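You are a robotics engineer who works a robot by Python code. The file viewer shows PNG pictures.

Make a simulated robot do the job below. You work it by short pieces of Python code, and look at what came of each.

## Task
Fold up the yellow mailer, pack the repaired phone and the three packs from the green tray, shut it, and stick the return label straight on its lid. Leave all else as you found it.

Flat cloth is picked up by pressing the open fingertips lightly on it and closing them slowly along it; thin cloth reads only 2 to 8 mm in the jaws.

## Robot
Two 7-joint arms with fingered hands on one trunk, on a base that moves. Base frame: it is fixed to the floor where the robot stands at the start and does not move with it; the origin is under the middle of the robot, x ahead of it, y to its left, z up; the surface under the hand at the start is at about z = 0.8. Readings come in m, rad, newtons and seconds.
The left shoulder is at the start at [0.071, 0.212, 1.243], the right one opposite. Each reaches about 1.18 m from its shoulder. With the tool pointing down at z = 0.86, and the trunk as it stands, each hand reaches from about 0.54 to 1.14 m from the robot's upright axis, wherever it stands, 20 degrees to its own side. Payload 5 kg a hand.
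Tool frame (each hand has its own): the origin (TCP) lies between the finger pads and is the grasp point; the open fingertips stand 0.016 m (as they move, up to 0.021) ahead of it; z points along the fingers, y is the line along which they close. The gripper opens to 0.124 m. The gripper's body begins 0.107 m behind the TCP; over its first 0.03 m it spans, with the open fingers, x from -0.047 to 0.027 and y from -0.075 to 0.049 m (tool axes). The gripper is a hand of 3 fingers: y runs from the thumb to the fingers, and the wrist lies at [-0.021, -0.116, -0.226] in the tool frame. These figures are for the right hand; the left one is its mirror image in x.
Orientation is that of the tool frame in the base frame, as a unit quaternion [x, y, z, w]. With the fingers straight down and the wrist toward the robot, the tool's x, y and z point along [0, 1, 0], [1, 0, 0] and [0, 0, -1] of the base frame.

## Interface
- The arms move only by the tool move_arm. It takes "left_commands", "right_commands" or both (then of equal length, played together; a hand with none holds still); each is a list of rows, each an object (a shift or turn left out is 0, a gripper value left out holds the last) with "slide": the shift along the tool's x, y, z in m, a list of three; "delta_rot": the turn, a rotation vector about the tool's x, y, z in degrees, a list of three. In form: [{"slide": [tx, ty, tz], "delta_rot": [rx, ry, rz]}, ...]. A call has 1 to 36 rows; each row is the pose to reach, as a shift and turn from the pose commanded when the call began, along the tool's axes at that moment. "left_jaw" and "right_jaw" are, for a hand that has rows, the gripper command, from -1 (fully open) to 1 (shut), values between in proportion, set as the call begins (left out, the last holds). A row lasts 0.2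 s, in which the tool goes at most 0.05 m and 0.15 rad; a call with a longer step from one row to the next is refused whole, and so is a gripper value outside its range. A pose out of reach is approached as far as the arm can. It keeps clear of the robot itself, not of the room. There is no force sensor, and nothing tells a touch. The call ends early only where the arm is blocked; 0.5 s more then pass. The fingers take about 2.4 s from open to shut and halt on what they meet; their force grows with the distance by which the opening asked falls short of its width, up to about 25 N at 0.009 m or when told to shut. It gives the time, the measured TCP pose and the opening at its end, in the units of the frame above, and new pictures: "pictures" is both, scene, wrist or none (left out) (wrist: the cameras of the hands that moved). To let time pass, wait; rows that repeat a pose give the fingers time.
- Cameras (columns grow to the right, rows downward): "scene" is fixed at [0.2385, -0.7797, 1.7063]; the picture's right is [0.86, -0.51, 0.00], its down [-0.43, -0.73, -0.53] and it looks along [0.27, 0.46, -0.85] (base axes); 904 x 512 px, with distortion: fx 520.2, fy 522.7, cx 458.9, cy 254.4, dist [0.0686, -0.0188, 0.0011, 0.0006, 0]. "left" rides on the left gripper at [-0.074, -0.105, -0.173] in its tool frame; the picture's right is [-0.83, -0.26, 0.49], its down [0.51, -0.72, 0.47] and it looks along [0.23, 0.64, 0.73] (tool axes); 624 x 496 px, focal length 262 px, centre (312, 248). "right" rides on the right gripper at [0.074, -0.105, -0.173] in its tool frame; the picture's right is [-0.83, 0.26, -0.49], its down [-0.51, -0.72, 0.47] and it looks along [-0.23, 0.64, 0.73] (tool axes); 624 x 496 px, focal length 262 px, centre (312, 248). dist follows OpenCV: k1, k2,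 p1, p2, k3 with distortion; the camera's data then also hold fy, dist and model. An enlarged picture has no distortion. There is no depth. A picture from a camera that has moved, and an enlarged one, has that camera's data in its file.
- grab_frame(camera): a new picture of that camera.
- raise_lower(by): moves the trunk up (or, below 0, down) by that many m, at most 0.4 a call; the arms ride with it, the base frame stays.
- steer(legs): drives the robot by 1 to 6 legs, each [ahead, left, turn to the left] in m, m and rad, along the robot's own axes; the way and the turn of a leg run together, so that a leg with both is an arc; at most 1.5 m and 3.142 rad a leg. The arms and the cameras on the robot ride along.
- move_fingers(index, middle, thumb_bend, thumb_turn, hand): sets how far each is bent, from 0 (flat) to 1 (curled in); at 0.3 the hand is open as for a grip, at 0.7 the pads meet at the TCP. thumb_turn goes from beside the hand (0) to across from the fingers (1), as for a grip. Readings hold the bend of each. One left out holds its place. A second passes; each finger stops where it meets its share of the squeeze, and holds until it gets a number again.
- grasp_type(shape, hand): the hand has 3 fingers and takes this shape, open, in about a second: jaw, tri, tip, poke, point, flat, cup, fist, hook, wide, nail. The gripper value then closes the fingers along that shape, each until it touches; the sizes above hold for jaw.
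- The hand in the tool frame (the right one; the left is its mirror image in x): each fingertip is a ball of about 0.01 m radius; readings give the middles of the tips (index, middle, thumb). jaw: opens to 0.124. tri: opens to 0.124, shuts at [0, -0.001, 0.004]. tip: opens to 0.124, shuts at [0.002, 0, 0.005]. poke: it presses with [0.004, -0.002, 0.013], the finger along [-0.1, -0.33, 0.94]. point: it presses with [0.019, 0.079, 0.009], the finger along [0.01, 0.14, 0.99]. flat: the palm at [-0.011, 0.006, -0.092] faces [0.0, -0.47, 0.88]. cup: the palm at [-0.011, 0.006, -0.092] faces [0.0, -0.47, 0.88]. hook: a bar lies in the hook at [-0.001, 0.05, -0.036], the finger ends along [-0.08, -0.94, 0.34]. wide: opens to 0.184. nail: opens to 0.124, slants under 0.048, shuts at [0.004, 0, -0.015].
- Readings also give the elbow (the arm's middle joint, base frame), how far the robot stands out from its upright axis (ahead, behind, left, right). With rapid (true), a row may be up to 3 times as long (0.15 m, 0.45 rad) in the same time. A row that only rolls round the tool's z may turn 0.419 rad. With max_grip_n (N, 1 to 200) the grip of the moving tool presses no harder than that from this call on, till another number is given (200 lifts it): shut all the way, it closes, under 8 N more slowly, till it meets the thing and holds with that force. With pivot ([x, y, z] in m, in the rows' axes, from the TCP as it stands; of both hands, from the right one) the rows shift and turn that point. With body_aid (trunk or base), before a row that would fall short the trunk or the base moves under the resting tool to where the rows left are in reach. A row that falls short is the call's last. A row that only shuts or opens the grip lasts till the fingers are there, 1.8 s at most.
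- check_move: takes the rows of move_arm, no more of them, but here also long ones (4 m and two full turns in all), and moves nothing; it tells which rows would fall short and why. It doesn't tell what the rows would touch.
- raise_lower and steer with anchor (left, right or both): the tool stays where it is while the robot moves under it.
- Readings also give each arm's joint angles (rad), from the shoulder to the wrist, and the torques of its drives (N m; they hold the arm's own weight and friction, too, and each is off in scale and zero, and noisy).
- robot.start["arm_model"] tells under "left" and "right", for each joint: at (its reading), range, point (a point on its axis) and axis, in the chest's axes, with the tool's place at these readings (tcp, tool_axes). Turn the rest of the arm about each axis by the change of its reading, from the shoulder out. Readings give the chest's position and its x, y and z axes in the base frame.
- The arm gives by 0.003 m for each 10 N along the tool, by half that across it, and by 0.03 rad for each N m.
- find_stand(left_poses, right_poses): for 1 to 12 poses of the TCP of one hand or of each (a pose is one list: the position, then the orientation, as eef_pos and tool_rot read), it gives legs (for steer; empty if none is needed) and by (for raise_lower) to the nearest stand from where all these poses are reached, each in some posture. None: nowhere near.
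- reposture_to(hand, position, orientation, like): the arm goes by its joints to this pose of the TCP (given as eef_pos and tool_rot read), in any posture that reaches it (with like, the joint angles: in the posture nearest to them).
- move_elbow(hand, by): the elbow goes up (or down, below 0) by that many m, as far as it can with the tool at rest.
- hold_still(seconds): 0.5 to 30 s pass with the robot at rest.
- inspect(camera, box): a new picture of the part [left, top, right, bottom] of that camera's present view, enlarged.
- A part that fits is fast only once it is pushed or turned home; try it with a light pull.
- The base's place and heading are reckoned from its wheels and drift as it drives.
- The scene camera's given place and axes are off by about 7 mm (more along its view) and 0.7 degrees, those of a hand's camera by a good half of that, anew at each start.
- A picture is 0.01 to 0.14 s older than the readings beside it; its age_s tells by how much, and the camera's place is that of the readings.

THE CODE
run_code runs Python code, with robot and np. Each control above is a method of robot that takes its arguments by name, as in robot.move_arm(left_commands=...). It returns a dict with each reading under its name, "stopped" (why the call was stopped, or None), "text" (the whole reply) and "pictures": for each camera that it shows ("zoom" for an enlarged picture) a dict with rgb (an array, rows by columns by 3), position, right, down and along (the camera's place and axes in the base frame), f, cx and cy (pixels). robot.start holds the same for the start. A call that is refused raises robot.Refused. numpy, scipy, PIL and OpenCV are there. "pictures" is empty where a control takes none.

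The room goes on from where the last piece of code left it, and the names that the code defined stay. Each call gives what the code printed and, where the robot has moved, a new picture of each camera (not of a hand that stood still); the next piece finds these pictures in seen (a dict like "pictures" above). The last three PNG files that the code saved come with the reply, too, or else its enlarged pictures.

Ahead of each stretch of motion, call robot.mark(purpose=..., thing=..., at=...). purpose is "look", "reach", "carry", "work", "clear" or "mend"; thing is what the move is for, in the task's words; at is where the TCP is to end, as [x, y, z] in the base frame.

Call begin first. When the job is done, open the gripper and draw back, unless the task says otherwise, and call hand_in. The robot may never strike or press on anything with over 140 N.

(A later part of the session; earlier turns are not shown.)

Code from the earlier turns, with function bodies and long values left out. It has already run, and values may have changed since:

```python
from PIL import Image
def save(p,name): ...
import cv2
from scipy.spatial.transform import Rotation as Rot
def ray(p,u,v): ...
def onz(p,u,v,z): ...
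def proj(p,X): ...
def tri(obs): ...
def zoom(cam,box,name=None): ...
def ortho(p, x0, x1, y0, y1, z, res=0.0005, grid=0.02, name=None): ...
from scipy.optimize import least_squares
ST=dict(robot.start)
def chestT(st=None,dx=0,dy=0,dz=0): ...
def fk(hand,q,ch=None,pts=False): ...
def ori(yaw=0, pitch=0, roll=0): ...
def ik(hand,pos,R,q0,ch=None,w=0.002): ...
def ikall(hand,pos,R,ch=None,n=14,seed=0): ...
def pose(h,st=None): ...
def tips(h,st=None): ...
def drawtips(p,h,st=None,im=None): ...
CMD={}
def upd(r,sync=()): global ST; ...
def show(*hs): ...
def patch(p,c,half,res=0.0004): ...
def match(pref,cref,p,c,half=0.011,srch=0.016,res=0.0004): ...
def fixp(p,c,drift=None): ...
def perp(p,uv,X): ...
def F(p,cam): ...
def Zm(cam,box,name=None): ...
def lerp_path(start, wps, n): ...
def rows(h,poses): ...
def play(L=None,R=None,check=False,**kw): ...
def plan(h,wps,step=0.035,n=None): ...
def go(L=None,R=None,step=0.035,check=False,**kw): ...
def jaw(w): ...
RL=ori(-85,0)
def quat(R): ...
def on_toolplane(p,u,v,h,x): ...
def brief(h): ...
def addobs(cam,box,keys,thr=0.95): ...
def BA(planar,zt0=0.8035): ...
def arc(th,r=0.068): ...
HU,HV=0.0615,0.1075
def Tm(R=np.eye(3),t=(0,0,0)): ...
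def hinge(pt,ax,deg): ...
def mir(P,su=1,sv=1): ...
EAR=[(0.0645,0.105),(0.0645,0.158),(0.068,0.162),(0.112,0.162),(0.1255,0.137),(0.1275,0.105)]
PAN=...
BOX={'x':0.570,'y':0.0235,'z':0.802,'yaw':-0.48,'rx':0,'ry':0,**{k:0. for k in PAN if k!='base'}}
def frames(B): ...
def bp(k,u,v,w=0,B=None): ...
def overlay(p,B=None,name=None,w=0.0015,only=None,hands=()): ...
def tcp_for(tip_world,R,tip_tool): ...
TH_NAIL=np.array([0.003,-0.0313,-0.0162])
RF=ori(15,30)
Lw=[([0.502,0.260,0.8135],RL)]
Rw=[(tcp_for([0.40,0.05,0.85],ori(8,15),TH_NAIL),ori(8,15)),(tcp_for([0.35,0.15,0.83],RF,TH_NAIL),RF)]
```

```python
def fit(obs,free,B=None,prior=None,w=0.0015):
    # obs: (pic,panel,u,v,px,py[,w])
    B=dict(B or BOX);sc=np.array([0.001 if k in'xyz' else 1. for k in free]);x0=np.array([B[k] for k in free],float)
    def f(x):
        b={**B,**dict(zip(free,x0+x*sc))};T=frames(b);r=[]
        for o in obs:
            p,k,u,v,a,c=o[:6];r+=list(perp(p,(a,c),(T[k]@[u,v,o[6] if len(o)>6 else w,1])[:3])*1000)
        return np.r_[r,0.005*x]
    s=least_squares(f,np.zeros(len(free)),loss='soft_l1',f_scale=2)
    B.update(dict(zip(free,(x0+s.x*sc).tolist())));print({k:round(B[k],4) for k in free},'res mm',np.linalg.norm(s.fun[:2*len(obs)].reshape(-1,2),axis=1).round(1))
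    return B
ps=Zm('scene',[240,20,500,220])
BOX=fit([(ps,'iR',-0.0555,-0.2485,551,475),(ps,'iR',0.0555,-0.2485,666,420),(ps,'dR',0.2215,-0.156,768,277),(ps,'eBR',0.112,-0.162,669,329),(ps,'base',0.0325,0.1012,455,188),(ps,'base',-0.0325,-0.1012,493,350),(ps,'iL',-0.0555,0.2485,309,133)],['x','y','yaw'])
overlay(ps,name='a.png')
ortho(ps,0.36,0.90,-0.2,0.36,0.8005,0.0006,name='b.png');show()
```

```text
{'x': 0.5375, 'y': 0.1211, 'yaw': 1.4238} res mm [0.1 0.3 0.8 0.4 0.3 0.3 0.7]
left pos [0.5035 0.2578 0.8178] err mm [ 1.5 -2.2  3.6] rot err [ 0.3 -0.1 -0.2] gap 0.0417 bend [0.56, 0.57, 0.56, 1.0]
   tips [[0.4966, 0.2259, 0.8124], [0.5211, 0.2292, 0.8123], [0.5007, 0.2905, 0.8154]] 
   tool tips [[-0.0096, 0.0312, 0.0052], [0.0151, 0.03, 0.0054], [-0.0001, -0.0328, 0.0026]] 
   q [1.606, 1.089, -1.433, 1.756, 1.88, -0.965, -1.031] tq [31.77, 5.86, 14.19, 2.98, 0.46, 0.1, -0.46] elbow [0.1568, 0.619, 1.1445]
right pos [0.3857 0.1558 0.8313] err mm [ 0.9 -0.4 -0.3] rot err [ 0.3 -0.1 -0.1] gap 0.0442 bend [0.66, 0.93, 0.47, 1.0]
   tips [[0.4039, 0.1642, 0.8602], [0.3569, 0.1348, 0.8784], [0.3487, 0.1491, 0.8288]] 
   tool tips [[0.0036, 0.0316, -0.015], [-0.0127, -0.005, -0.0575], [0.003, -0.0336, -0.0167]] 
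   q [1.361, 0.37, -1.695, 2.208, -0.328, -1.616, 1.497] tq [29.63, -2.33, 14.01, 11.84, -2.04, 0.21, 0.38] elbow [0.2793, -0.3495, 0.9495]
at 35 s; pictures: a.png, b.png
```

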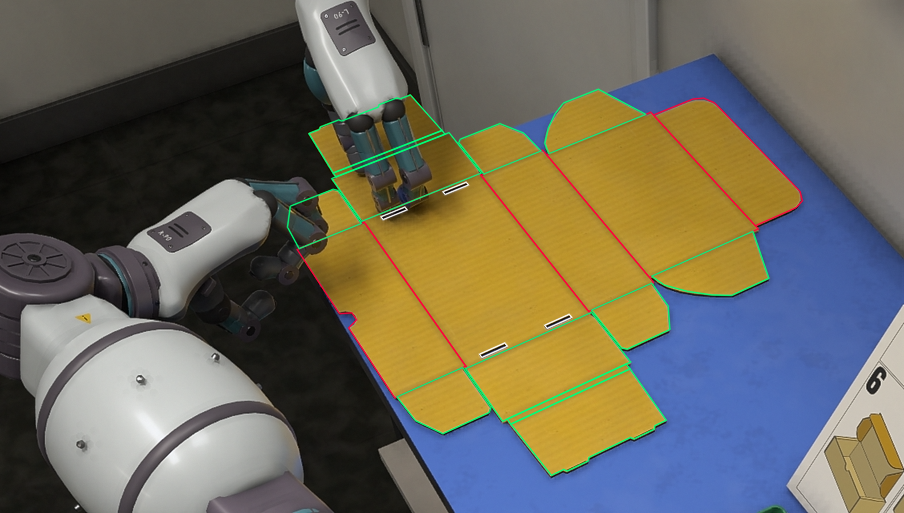

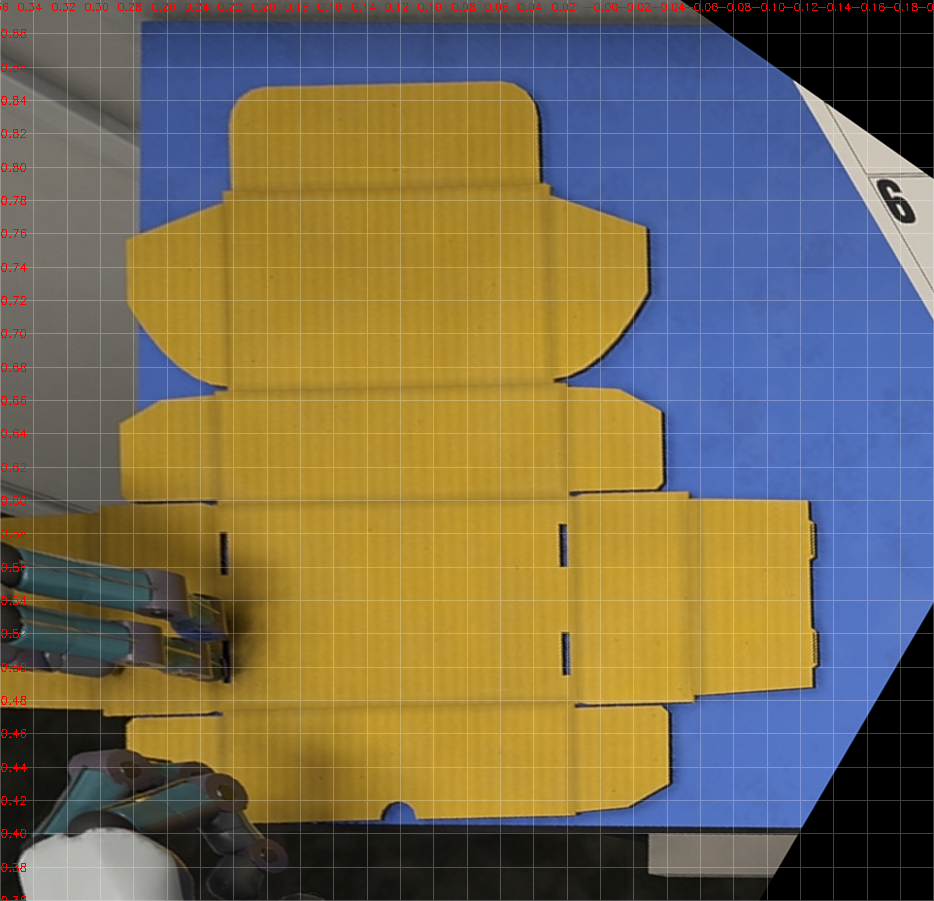

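```python
robot.mark(purpose='mend',thing='yellow mailer',at=[0.533,0.233,0.814])
RL=ori(-87,2)
r=play(L=[(np.array([0.504,0.257,0.825]),ori(-85.5,0.5)),(np.array([0.510,0.253,0.829]),ori(-86,1)),(np.array([0.52,0.244,0.829]),ori(-86.5,1.5)),(np.array([0.528,0.237,0.828]),RL),(np.array([0.532,0.234,0.826]),RL),(np.array([0.533,0.233,0.823]),RL)],left_jaw=-1);brief('left')
r=go(L=[([0.533,0.233,0.8125],RL)],step=0.005);brief('left')
robot.mark(purpose='carry',thing='yellow mailer',at=[0.495,0.311,0.813])
r=go(L=[([0.495,0.311,0.8125],RL)],step=0.009);brief('left')
BOX.update(x=0.4995,y=0.199)
ps=Zm('scene',[240,20,500,220]);overlay(ps,name='b.png');
```

```text
l pos [0.5317 0.2328 0.8232] err [-1.3 -0.2  0.2] rerr [0.4 0.1 0.2] tips [[-9.5, 71.4, 4.3], [16.0, 72.4, 5.4], [0.4, -71.6, 1.2]] tq [39.2, 3.3, 18.42, 5.73, 1.7, 1.01, -0.11] chest z 1.2537
l pos [0.5326 0.2311 0.8157] err [-0.4 -1.9  3.2] rerr [ 0.2 -0.1  0.3] tips [[-9.5, 71.4, 4.3], [16.3, 71.1, 5.0], [-0.2, -73.0, 2.2]] tq [33.58, 2.39, 14.64, 5.26, 1.14, 0.63, -0.12] chest z 1.2528
l pos [0.4942 0.3084 0.8152] err [-0.8 -2.6  2.7] rerr [-0.5 -0.3 -0.1] tips [[-9.5, 71.4, 4.3], [16.3, 71.1, 5.0], [-0.2, -73.0, 2.2]] tq [32.4, 6.9, 16.38, 3.46, 0.7, 0.07, -0.2] chest z 1.2515
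at 40 s; pictures: scene, left, b.png
```

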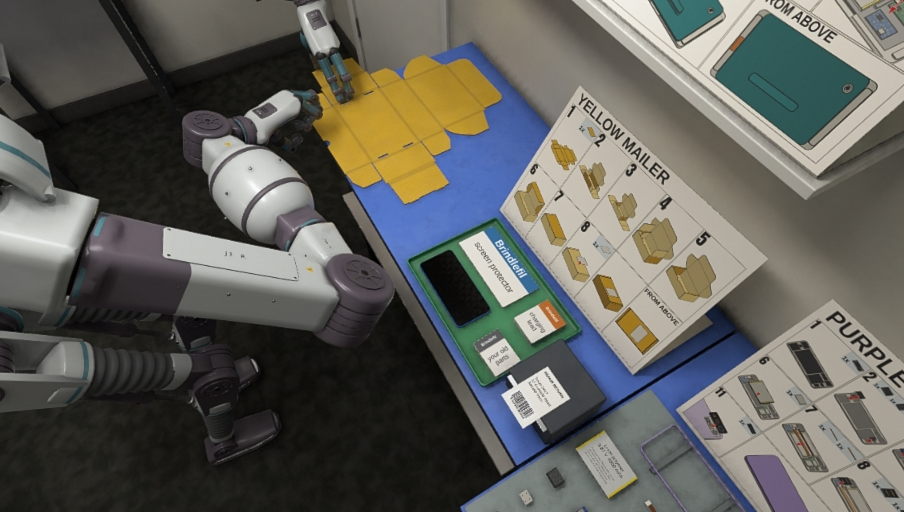

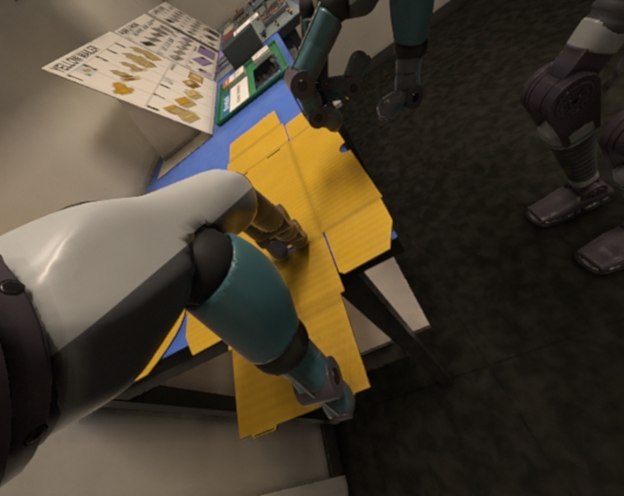

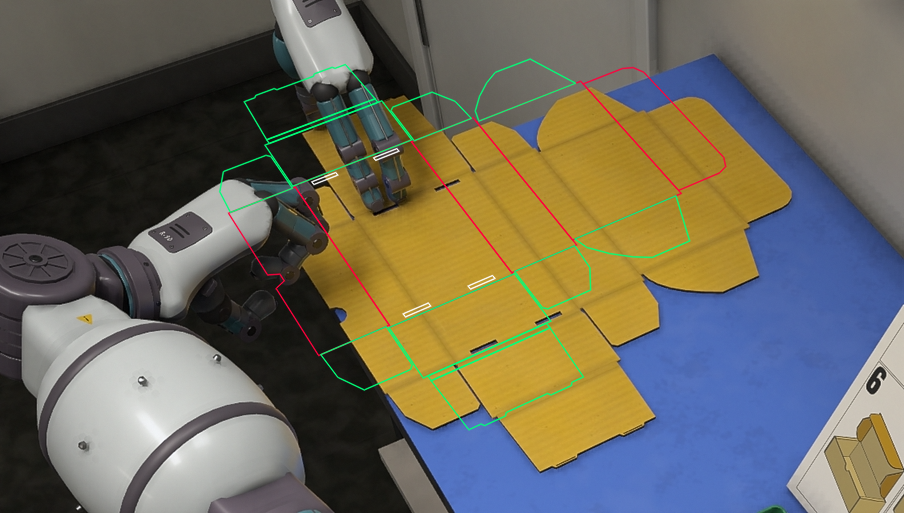

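```python
BOX=fit([(ps,'iR',-0.0555,-0.2485,541,470),(ps,'iR',0.0555,-0.2485,655,416),(ps,'dR',0.2215,-0.156,759,274),(ps,'eBR',0.112,-0.162,660,325),(ps,'base',0.0325,0.1012,446,185),(ps,'base',-0.0325,-0.1012,483,346),(ps,'iL',-0.0555,0.2485,301,130)],['x','y','yaw'])
overlay(Zm('left',[200,200,440,470]),name='a.png')
G=bp('iL',0,0.217);print(G)
RG=ori(BOX['yaw'],0)
Lw=[([0.497,0.313,0.835],RL),(G+[0,0,0.035],RG),(G+[0,0,0.018],RG)]
go(L=Lw,step=0.04,check=True);
```

```text
{'x': 0.5323, 'y': 0.1294, 'yaw': 1.3991} res mm [0.5 0.6 0.3 0.4 0.8 0.4 0.7]
[0.527  0.3463 0.802 ]
every row is in reach
left fingertips at the last pose, as now bent (base frame): [[0.598, 0.338, 0.817], [0.598, 0.363, 0.816], [0.454, 0.344, 0.819]]
at 40 s; pictures: scene, a.png
```

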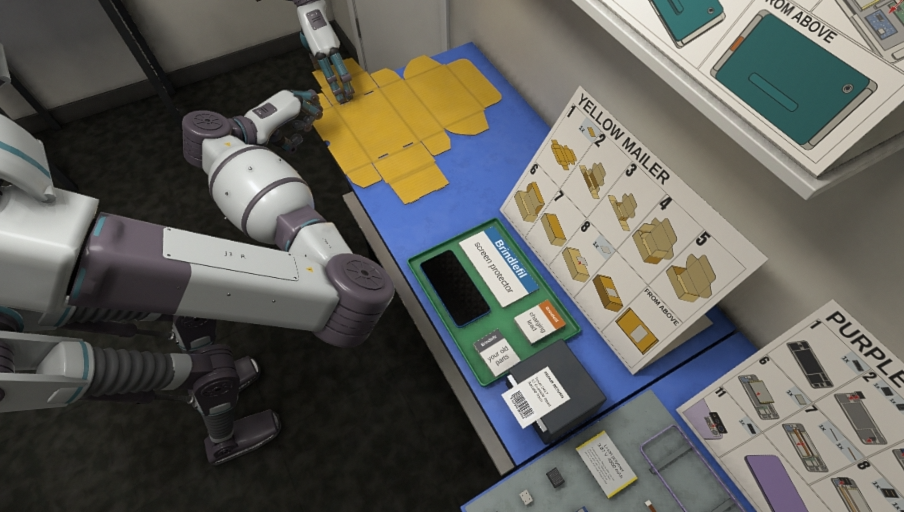

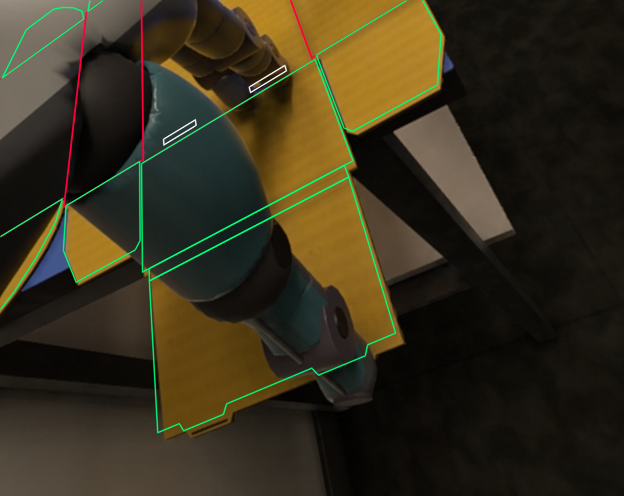

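```python
G=bp('iL',0,0.214)
robot.mark(purpose='reach',thing='yellow mailer side flap',at=(G+[0,0,0.0]).tolist())
r=go(L=[([0.497,0.313,0.835],RL),(G+[0,0,0.035],RG),(G+[0,0,0.018],RG)],step=0.04);brief('left')
pl=Zm('left',[220,170,440,470]);overlay(pl,name='a.png',hands=['left'])
ps=Zm('scene',[270,10,420,130]);overlay(ps,name='b.png',hands=['left']);
```

```text
l pos [0.5277 0.3433 0.8213] err [ 0.6 -0.   1.3] rerr [0.1 0.1 0.2] tips [[-9.5, 71.4, 4.3], [16.3, 71.1, 5.0], [-0.2, -73.0, 2.2]] tq [30.79, 8.04, 16.0, 4.79, -0.25, 1.36, -0.14] chest z 1.2525
at 44 s; pictures: scene, left, a.png, b.png
```

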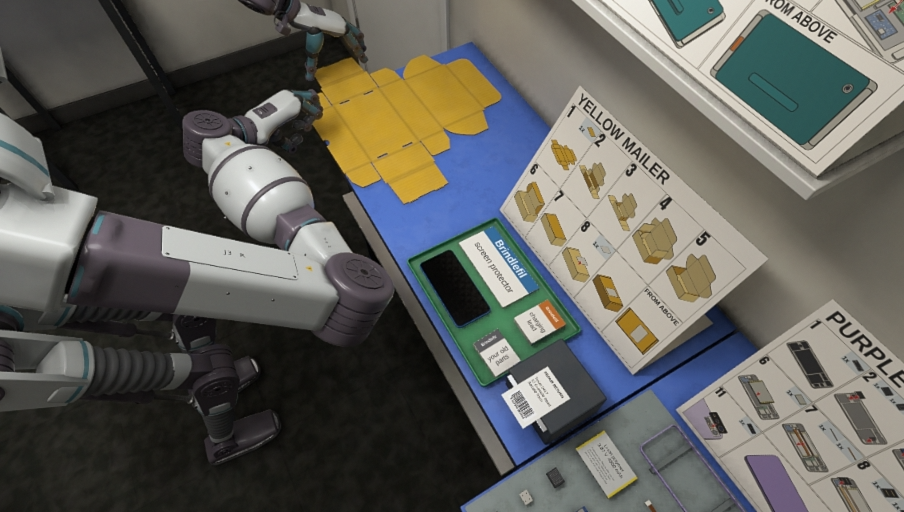

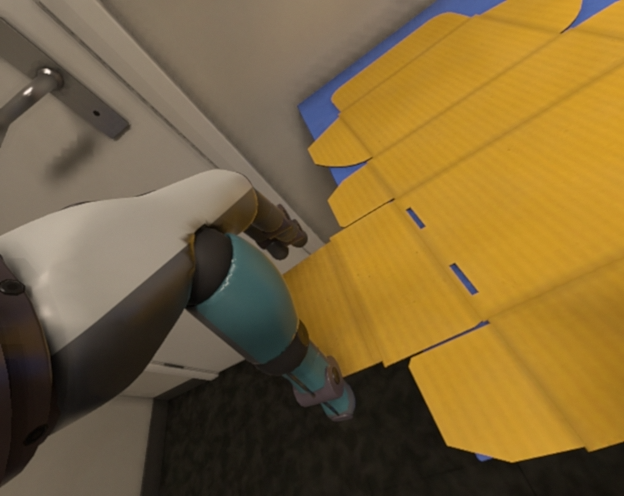

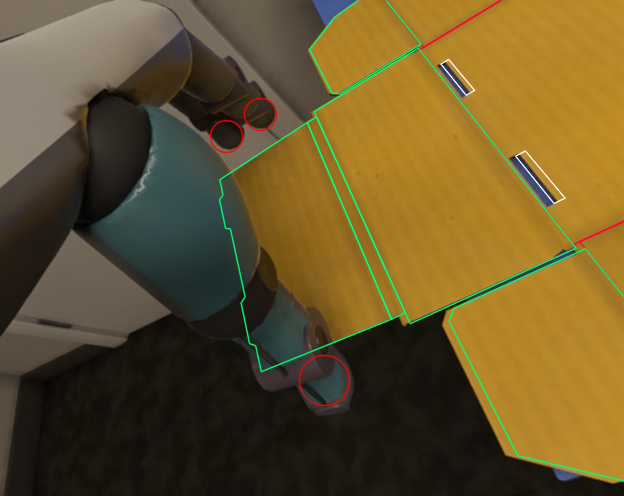

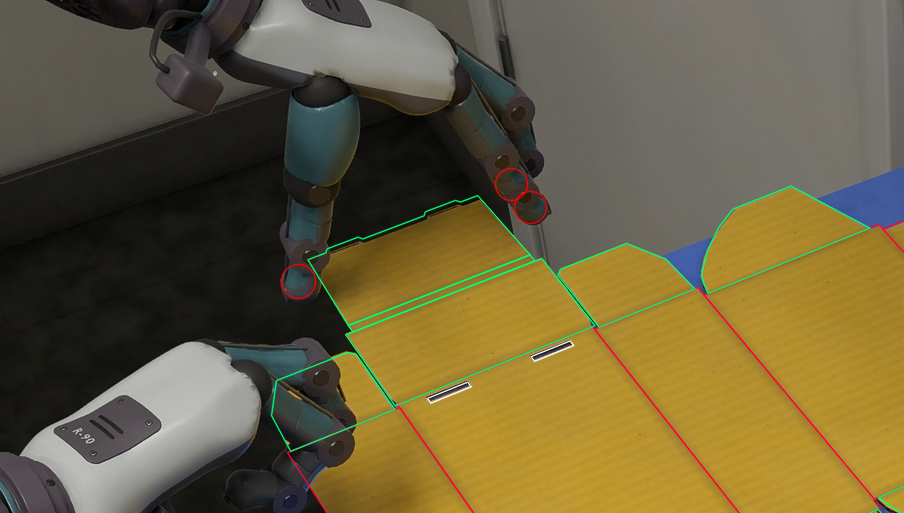

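```python
r=go(L=[(G+[0,0,0.0005],RG)],step=0.008)
r=play(L=[CMD['left']],left_jaw=jaw(0.09),max_grip_n=8);brief('left');print(ST['left_finger_gap'])
D=np.array([0.502-BOX['x'],0.200-BOX['y'],0])
robot.mark(purpose='carry',thing='yellow mailer',at=(CMD['left'][0]+D).tolist())
r=go(L=[(CMD['left'][0]+D,RG)],step=0.012);brief('left');print(ST['left_finger_gap'])
BOX.update(x=0.502,y=0.200)
ps=Zm('scene',[240,20,500,220]);overlay(ps,name='b.png',hands=['left']);
```

```text
l pos [0.5273 0.3438 0.8025] err [0.2 0.5 0. ] rerr [-0.1  0.1  0.1] tips [[-9.2, 64.9, 5.2], [16.0, 64.2, 4.4], [0.1, -66.9, 4.0]] tq [29.87, 6.43, 16.84, 4.8, -0.22, 1.18, 0.1] chest z 1.2524
0.1118
l pos [0.4971 0.4141 0.8038] err [0.3 0.2 1.3] rerr [0.  0.  0.1] tips [[-9.2, 64.9, 5.2], [16.0, 64.2, 4.4], [0.1, -66.9, 4.0]] tq [27.67, 10.41, 16.53, 4.39, -0.19, 1.43, -0.2] chest z 1.2525
0.1118
at 48 s; pictures: scene, left, b.png
```

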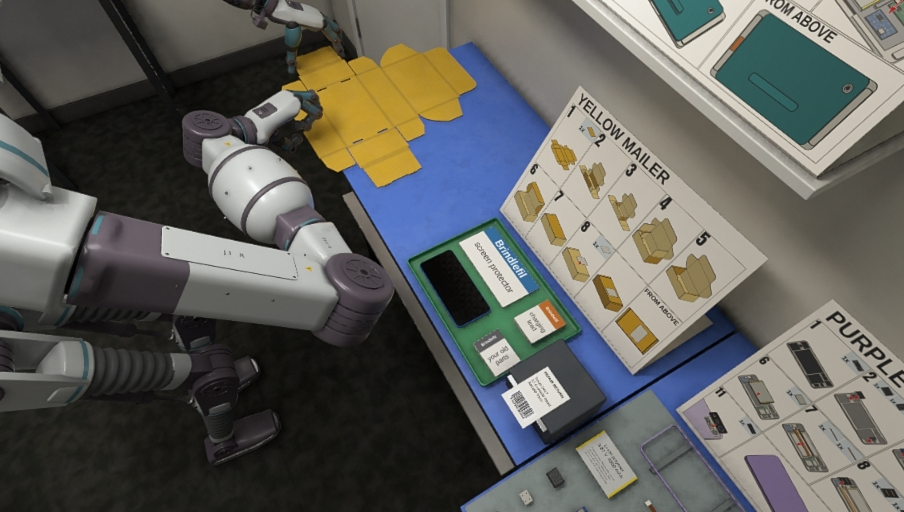

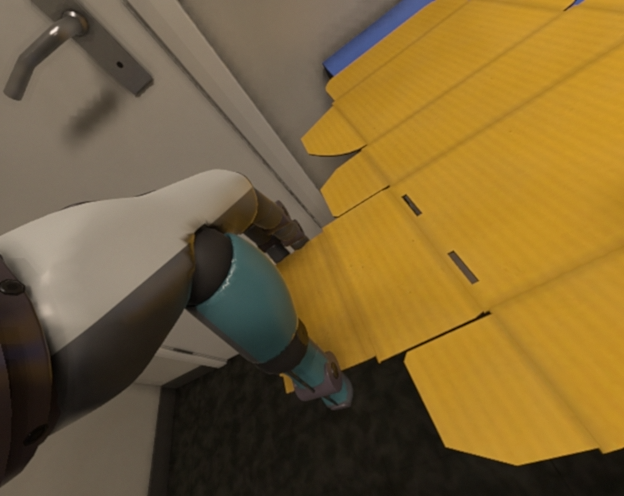

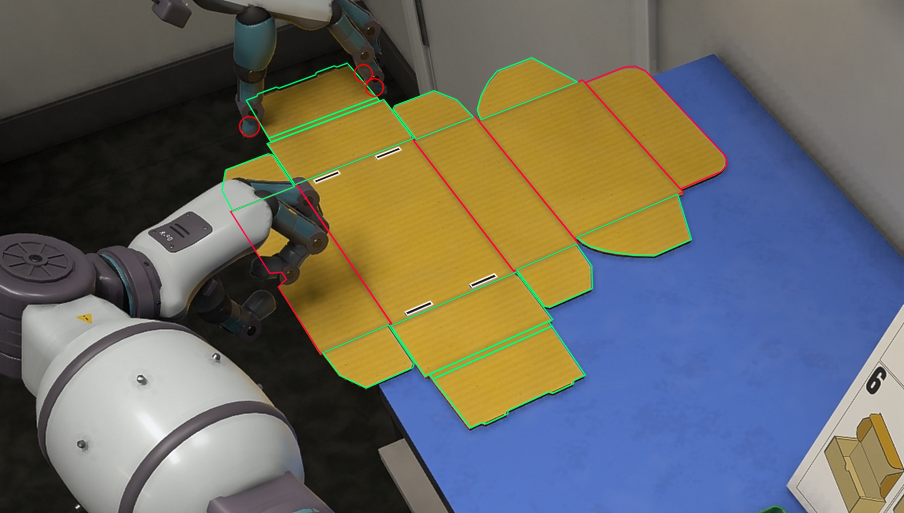

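```python
TH=np.array([0.003,-0.0336,-0.0167])
def onpanel(k,th,u,v,w=-0.0115,B=None): return bp(k,u,v,w,{**(B or BOX),k:th})
vF=0.032
pre=[(tcp_for(bp('base',-0.152,vF,0.0),RF,TH),RF),(tcp_for(bp('base',-0.149,vF,-0.015),RF,TH),RF),(tcp_for(bp('base',-0.119,vF,-0.015),RF,TH),RF)]
robot.mark(purpose='reach',thing='yellow mailer front wall',at=pre[-1][0].tolist())
r=go(R=pre,step=0.014);brief('right')
robot.mark(purpose='work',thing='yellow mailer front wall',at=tcp_for(onpanel('F',60,-0.118,vF),RF,TH).tolist())
r=play(R=[(tcp_for(onpanel('F',t,-0.118,vF),RF,TH),RF) for t in(4,11,20,30,40,50,60)]);brief('right');brief('left')
BOX['F']=60
ps=Zm('scene',[240,20,500,220]);overlay(ps,name='b.png',hands=['right']);overlay(Zm('left',[290,130,624,496]),name='a.png');
```

```text
r pos [0.4207 0.2365 0.7872] err [ 1.5  0.6 -2.1] rerr [ 0.2  0.1 -0.1] tips [[3.6, 31.6, -15.0], [-12.7, -5.0, -57.5], [3.0, -33.6, -16.7]] tq [32.02, -7.19, 14.85, 12.36, -1.94, 0.03, 0.34] chest z 1.2522
r pos [0.4385 0.2364 0.8486] err [0.  0.  1.1] rerr [ 0.4 -0.  -0.1] tips [[3.6, 31.6, -15.0], [-12.7, -5.0, -57.5], [2.9, -33.3, -16.0]] tq [33.96, -7.36, 17.61, 10.0, -2.31, 0.33, 0.44] chest z 1.2518
l pos [0.4976 0.4144 0.8036] err [0.8 0.5 1.1] rerr [-0.   0.3  0.4] tips [[-8.3, 65.4, 5.6], [16.1, 62.6, 4.7], [-1.5, -65.5, 3.6]] tq [24.96, 8.09, 17.57, 4.76, -0.2, 1.24, -0.36] chest z 1.2518
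at 52 s; pictures: scene, right, b.png, a.png
```

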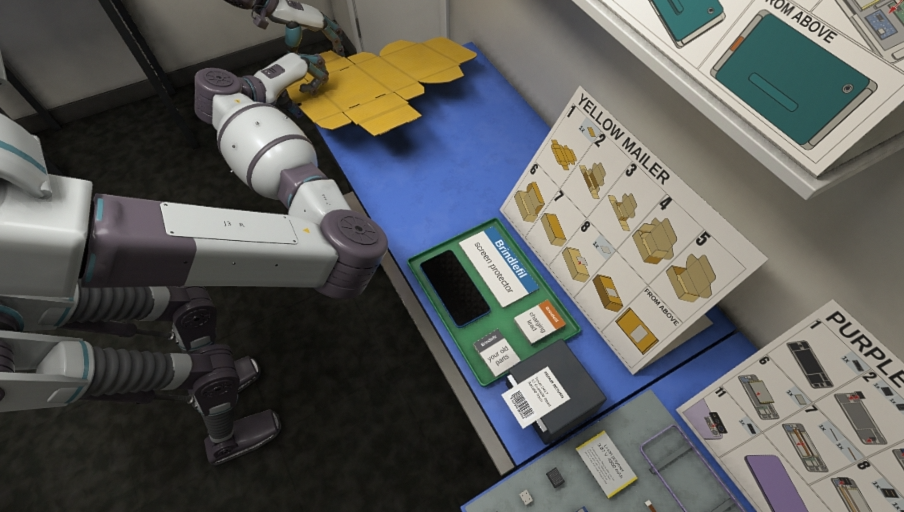

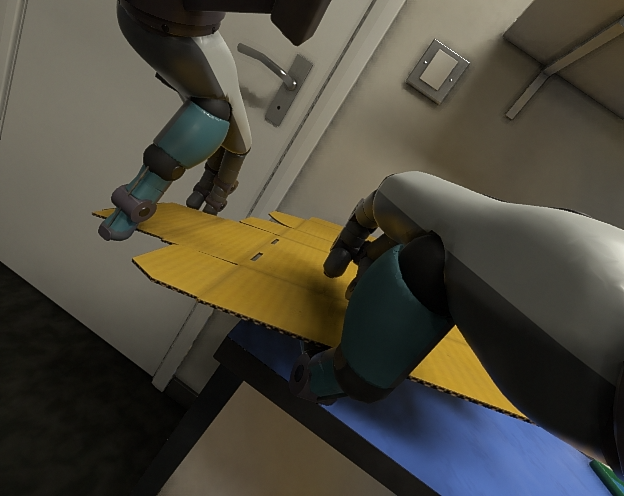

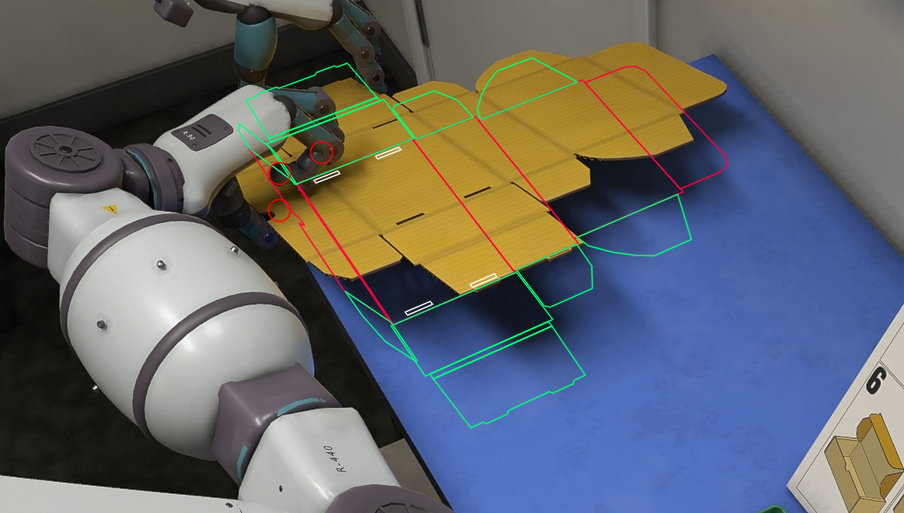

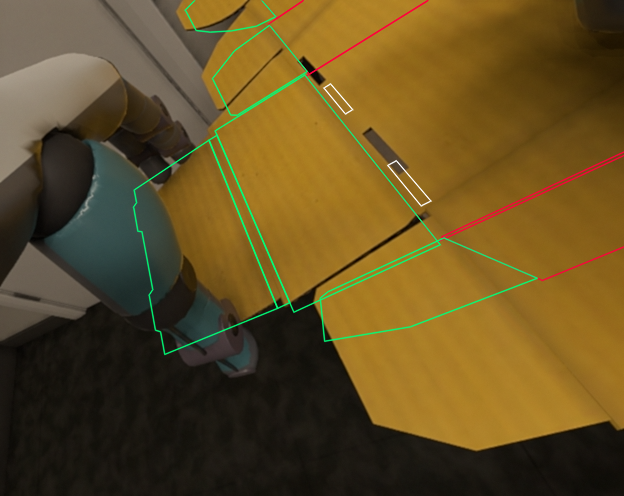

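```python
BOX['F']=0
robot.mark(purpose='mend',thing='yellow mailer',at=pre[-1][0].tolist())
r=play(R=[(tcp_for(onpanel('F',t,-0.118,vF),RF,TH),RF) for t in(52,40,27,15,5)]+[pre[-1]]);brief('right')
ps=Zm('scene',[240,20,500,220]);overlay(ps,name='b.png',hands=['right']);
```

```text
r pos [0.4185 0.2374 0.7887] err [-0.7  1.5 -0.6] rerr [ 0.3  0.1 -0. ] tips [[3.6, 31.6, -15.0], [-12.7, -5.0, -57.5], [2.9, -33.3, -16.0]] tq [32.15, -6.8, 15.56, 11.3, -1.87, 0.11, 0.26] chest z 1.2523
at 54 s; pictures: scene, right, left, b.png
```

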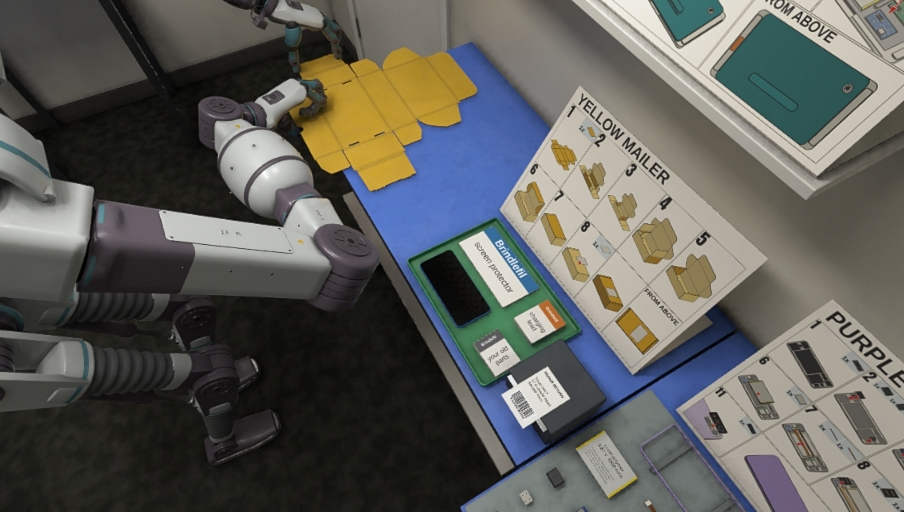

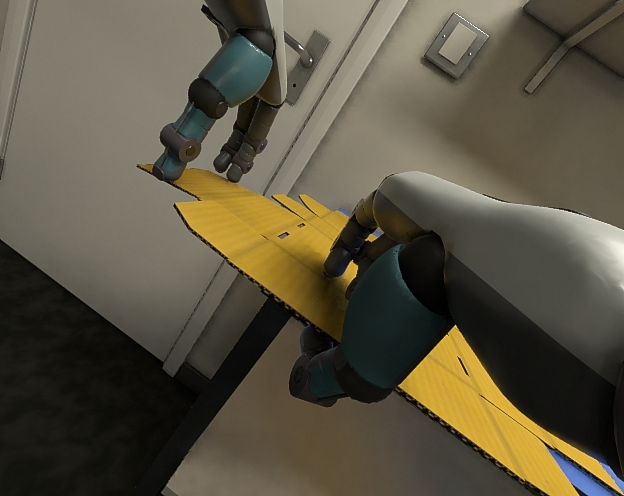

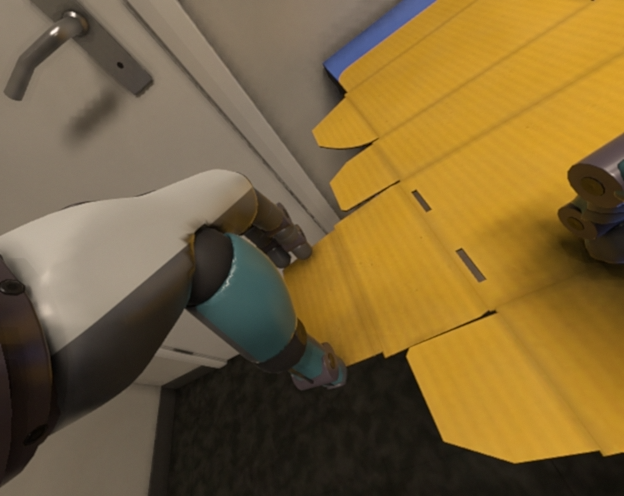

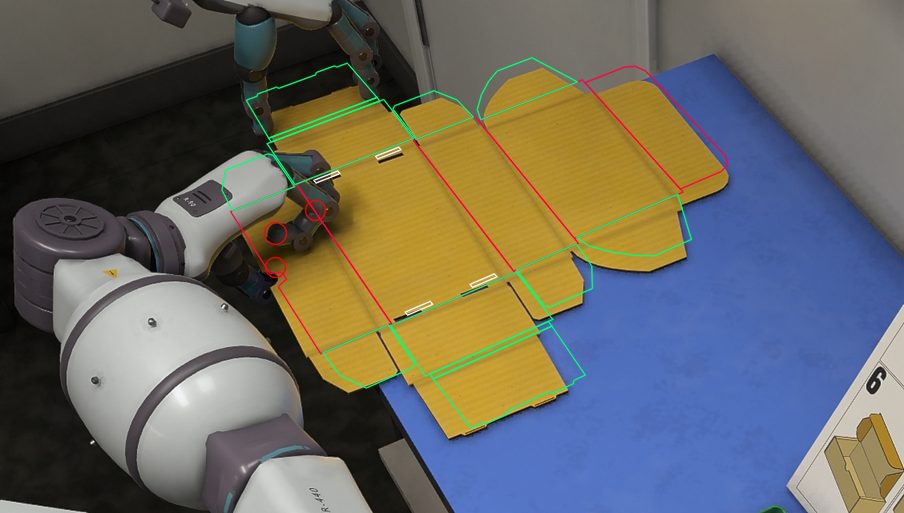

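```python
pl=Zm('left',[290,130,624,496],'a.png');ps=Zm('scene',[270,30,490,200],'b.png');show('left')
```

```text
left pos [0.4975 0.4142 0.8038] err mm [0.7 0.3 1.3] rot err [ 0.   0.  -0.1] gap 0.1048 bend [0.39, 0.37, 0.36, 0.99]
   tips [[0.554, 0.4073, 0.798], [0.5568, 0.4316, 0.7983], [0.443, 0.4131, 0.7973]] 
   tool tips [[-0.0082, 0.0563, 0.0058], [0.0161, 0.0597, 0.0055], [0.0001, -0.0545, 0.0065]] 
   q [1.503, 1.368, -1.464, 2.025, 0.703, -0.82, 1.035] tq [25.88, 10.55, 17.32, 4.37, 0.13, 0.81, -0.1] elbow [0.0395, 0.6725, 1.1811]
at 54 s; pictures: a.png, b.png
```

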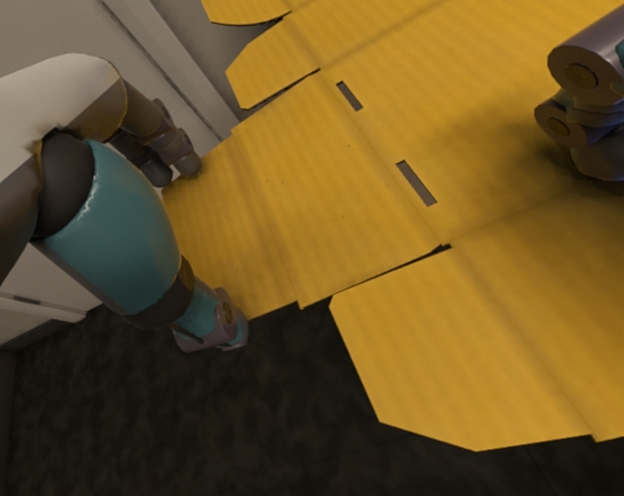

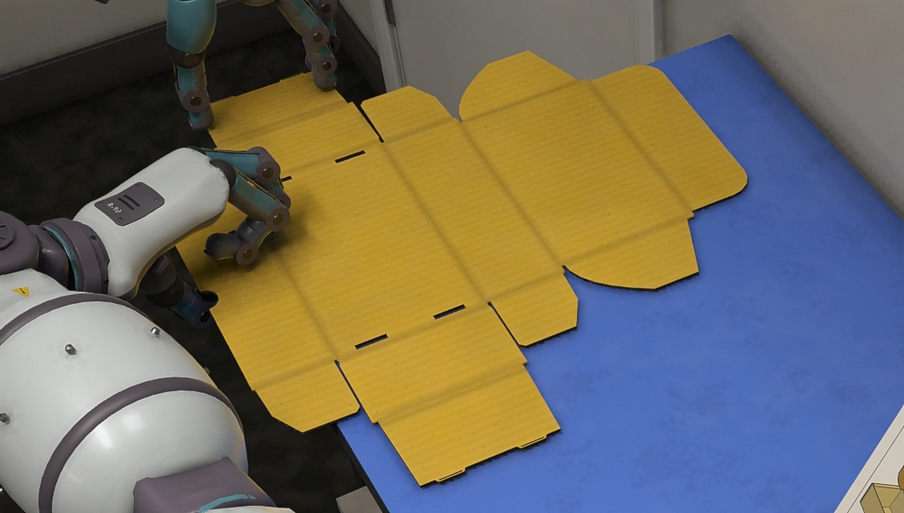

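```python
BOX=fit([(ps,'iR',-0.0555,-0.2485,420,485),(ps,'iR',0.0555,-0.2485,560,428),(ps,'dR',0.2215,-0.156,698,271),(ps,'eBR',0.112,-0.162,577,325),(ps,'base',0.0325,0.1012,350,157),(ps,'base',-0.0325,-0.1012,371,342),(ps,'base',0.0325,-0.1012,449,312),(ps,'dL',0.2215,0.156,527,51),(ps,'eBL',0.112,0.162,409,86),(pl,'base',0.0325,0.1012,349,96),(pl,'base',-0.0325,0.1012,417,183)],['x','y','yaw','z','rx'])
overlay(ps,name='b.png');print(bp('F',-0.1295,-0.045),bp('tuck',0.28,0.0925))
```

```text
{'x': 0.4956, 'y': 0.1947, 'yaw': -1.6582, 'z': 0.8008, 'rx': -0.5215} res mm [0.2 0.1 0.4 0.4 0.4 0.5 0.4 0.3 0.1 0.4 0.4]
[0.3648 0.1534 0.8012] [0.7781 0.279  0.7999]
at 54 s; pictures: b.png
```

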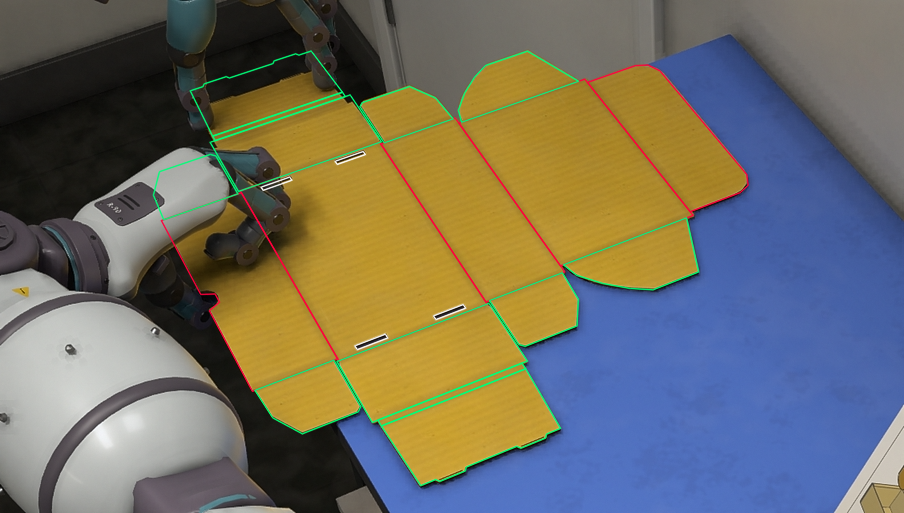

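```python
BOX.update(z=0.802,rx=0)
RL=ori(-90,1);RF=ori(10,30);vF=-0.045
H=bp('base',0.003,0.112);H[2]=0.8225
robot.mark(purpose='reach',thing='yellow mailer base',at=[H[0],H[1],0.812])
Rs=(tcp_for(bp('base',-0.118,vF,-0.015),RF,TH),RF)
r=go(L=[([0.4975,0.412,0.835],RG),(H+[0,0.03,0.02],ori(-65)),(H,RL)],R=[Rs],step=0.04,left_jaw=-1,max_grip_n=200);brief('left');brief('right')
r=go(L=[([H[0],H[1],0.8105],RL)],step=0.006);brief('left')
ps=Zm('scene',[270,30,490,200]);overlay(ps,name='b.png',hands=['right','left']);
```

```text
l pos [0.5016 0.3065 0.8232] err [-0.2 -0.   0.7] rerr [-0.1 -0.  -0.2] tips [[-8.0, 66.2, 5.3], [16.3, 72.0, 4.6], [-0.2, -71.5, 1.9]] tq [34.62, 5.65, 17.83, 3.52, 1.8, 0.63, -0.18] chest z 1.252
r pos [0.4142 0.1563 0.7895] err [ 0.5 -0.3  0.2] rerr [ 0.3 -0.3  0.3] tips [[3.6, 31.6, -15.0], [-12.7, -5.0, -57.5], [2.9, -33.3, -16.0]] tq [30.62, -3.29, 14.41, 10.36, -1.87, -0.01, 0.23] chest z 1.252
l pos [0.5021 0.3069 0.815 ] err [0.3 0.4 4.5] rerr [-1.1 -0.2 -0.2] tips [[-8.0, 66.2, 5.3], [15.5, 72.3, 3.2], [-0.2, -71.5, 1.9]] tq [30.38, 4.23, 14.5, 3.69, 0.89, 0.92, 0.02] chest z 1.2533
at 59 s; pictures: scene, right, left, b.png
```

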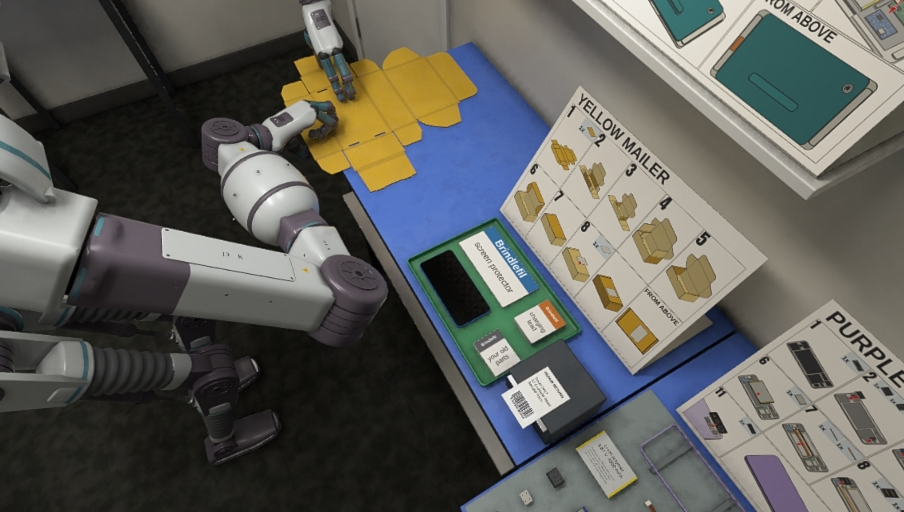

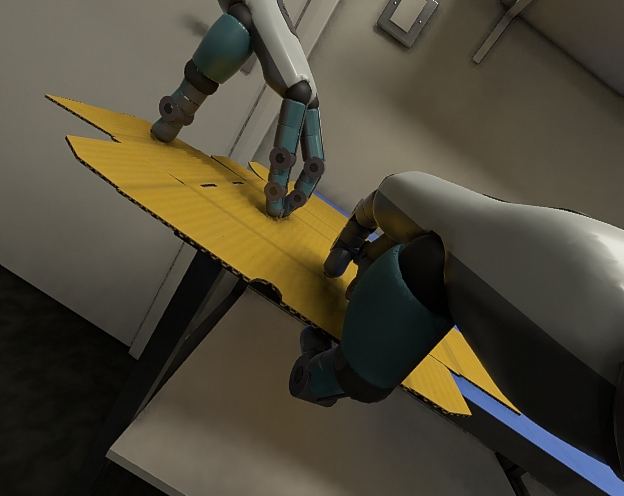

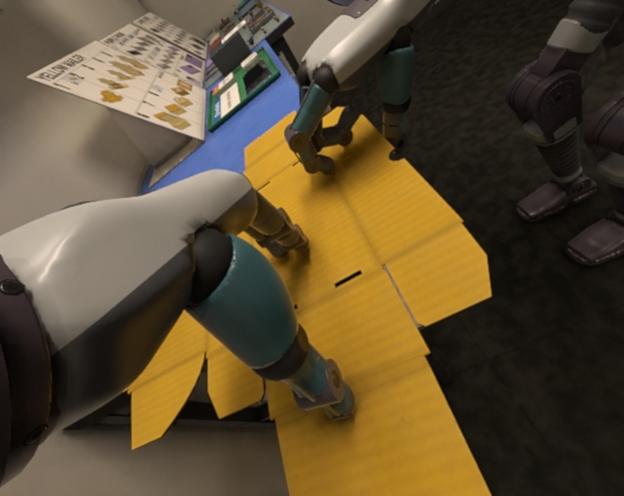

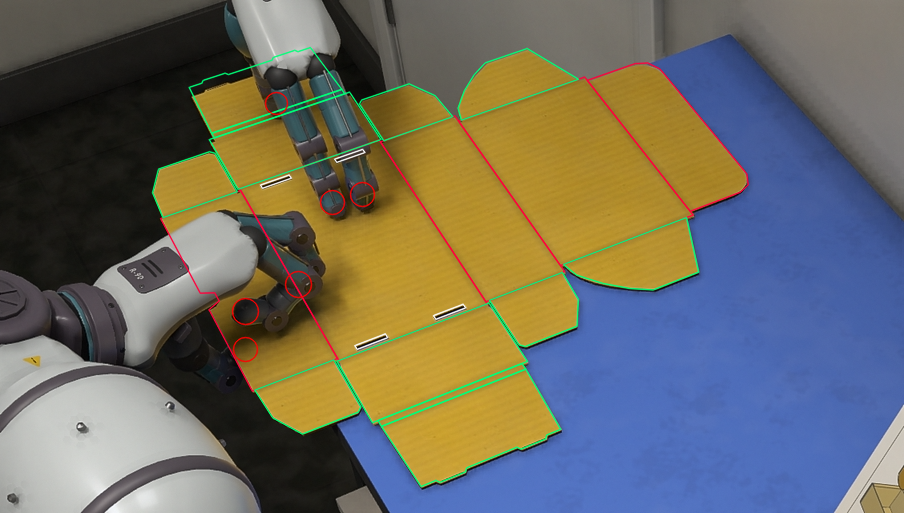

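```python
robot.mark(purpose='work',thing='yellow mailer front wall',at=tcp_for(onpanel('F',70,-0.118,vF),RF,TH).tolist())
r=play(R=[(tcp_for(onpanel('F',t,-0.118,vF),RF,TH),RF) for t in(4,11,20,30,40,50,60,70)]);brief('right');brief('left')
BOX['F']=70
ps=Zm('scene',[270,30,490,200]);overlay(ps,name='b.png',hands=['right']);overlay(Zm('left',[230,50,560,400]),name='a.png');
```

```text
r pos [0.4386 0.1544 0.8532] err [-1.5 -1.5 -0.3] rerr [ 0.2 -0.5  0.3] tips [[3.6, 31.6, -15.0], [-12.7, -5.0, -57.5], [2.9, -33.3, -16.0]] tq [35.96, -4.48, 17.66, 10.61, -3.07, 0.63, 0.51] chest z 1.2519
l pos [0.5021 0.3058 0.8196] err [ 0.3 -0.7  9.1] rerr [-2.  -0.3  0.1] tips [[-7.9, 72.1, 3.3], [16.6, 73.5, 5.3], [0.5, -73.6, 1.5]] tq [25.9, 4.72, 9.21, 2.93, -0.65, -0.34, -0.25] chest z 1.2519
at 62 s; pictures: scene, right, left, b.png, a.png
```

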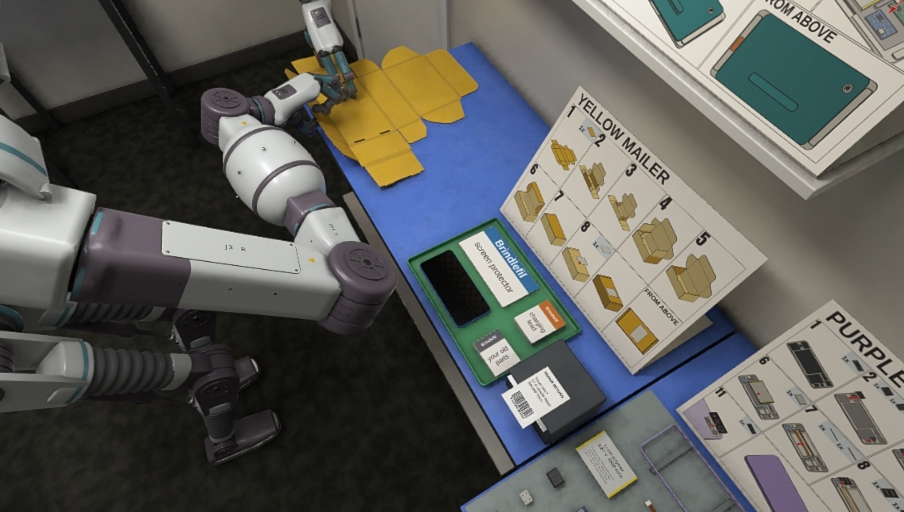

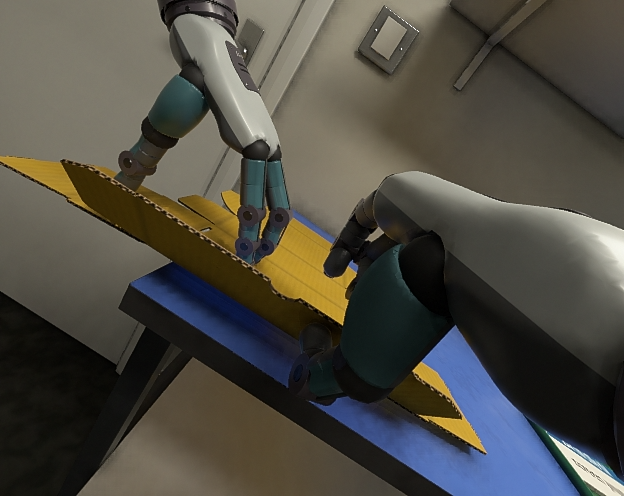

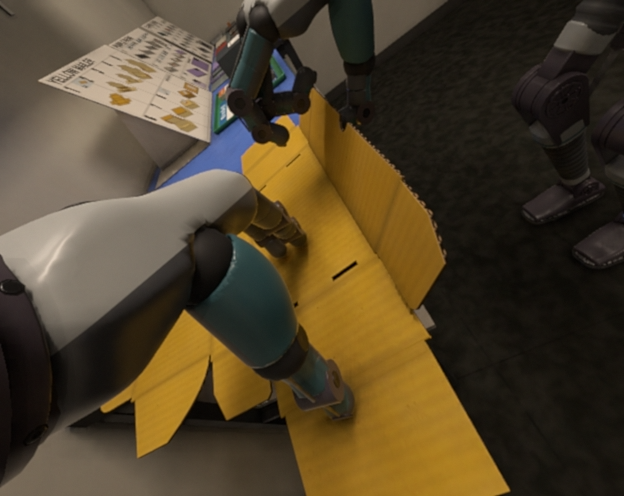

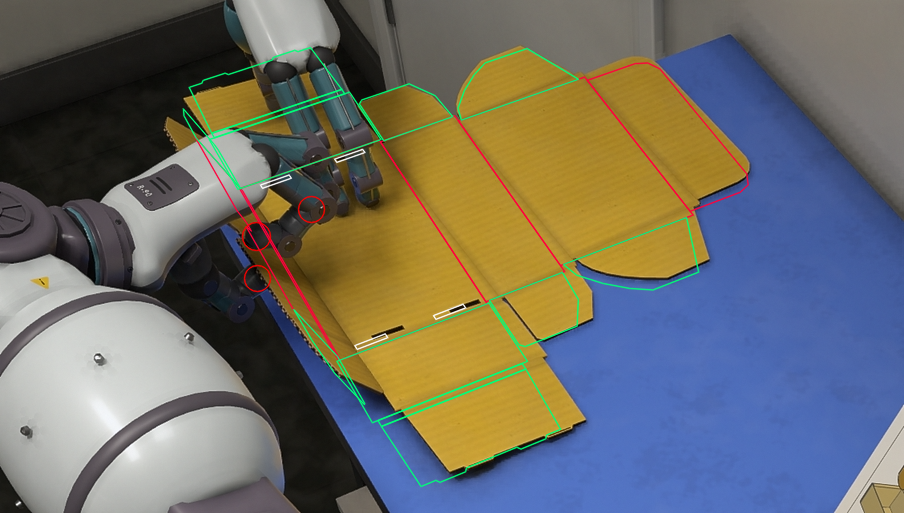

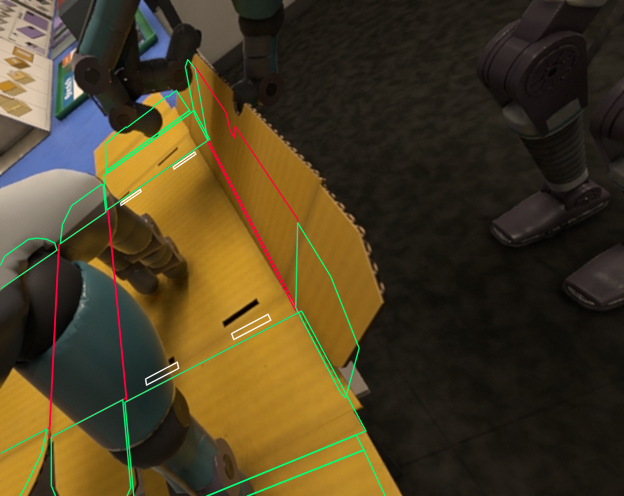

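```python
pl=Zm('left',[230,50,560,400],'a.png');ps=Zm('scene',[270,30,490,200],'b.png');pr=Zm('right',[0,110,500,480],'c.png')
```

```text
at 65 s; pictures: a.png, b.png, c.png
```

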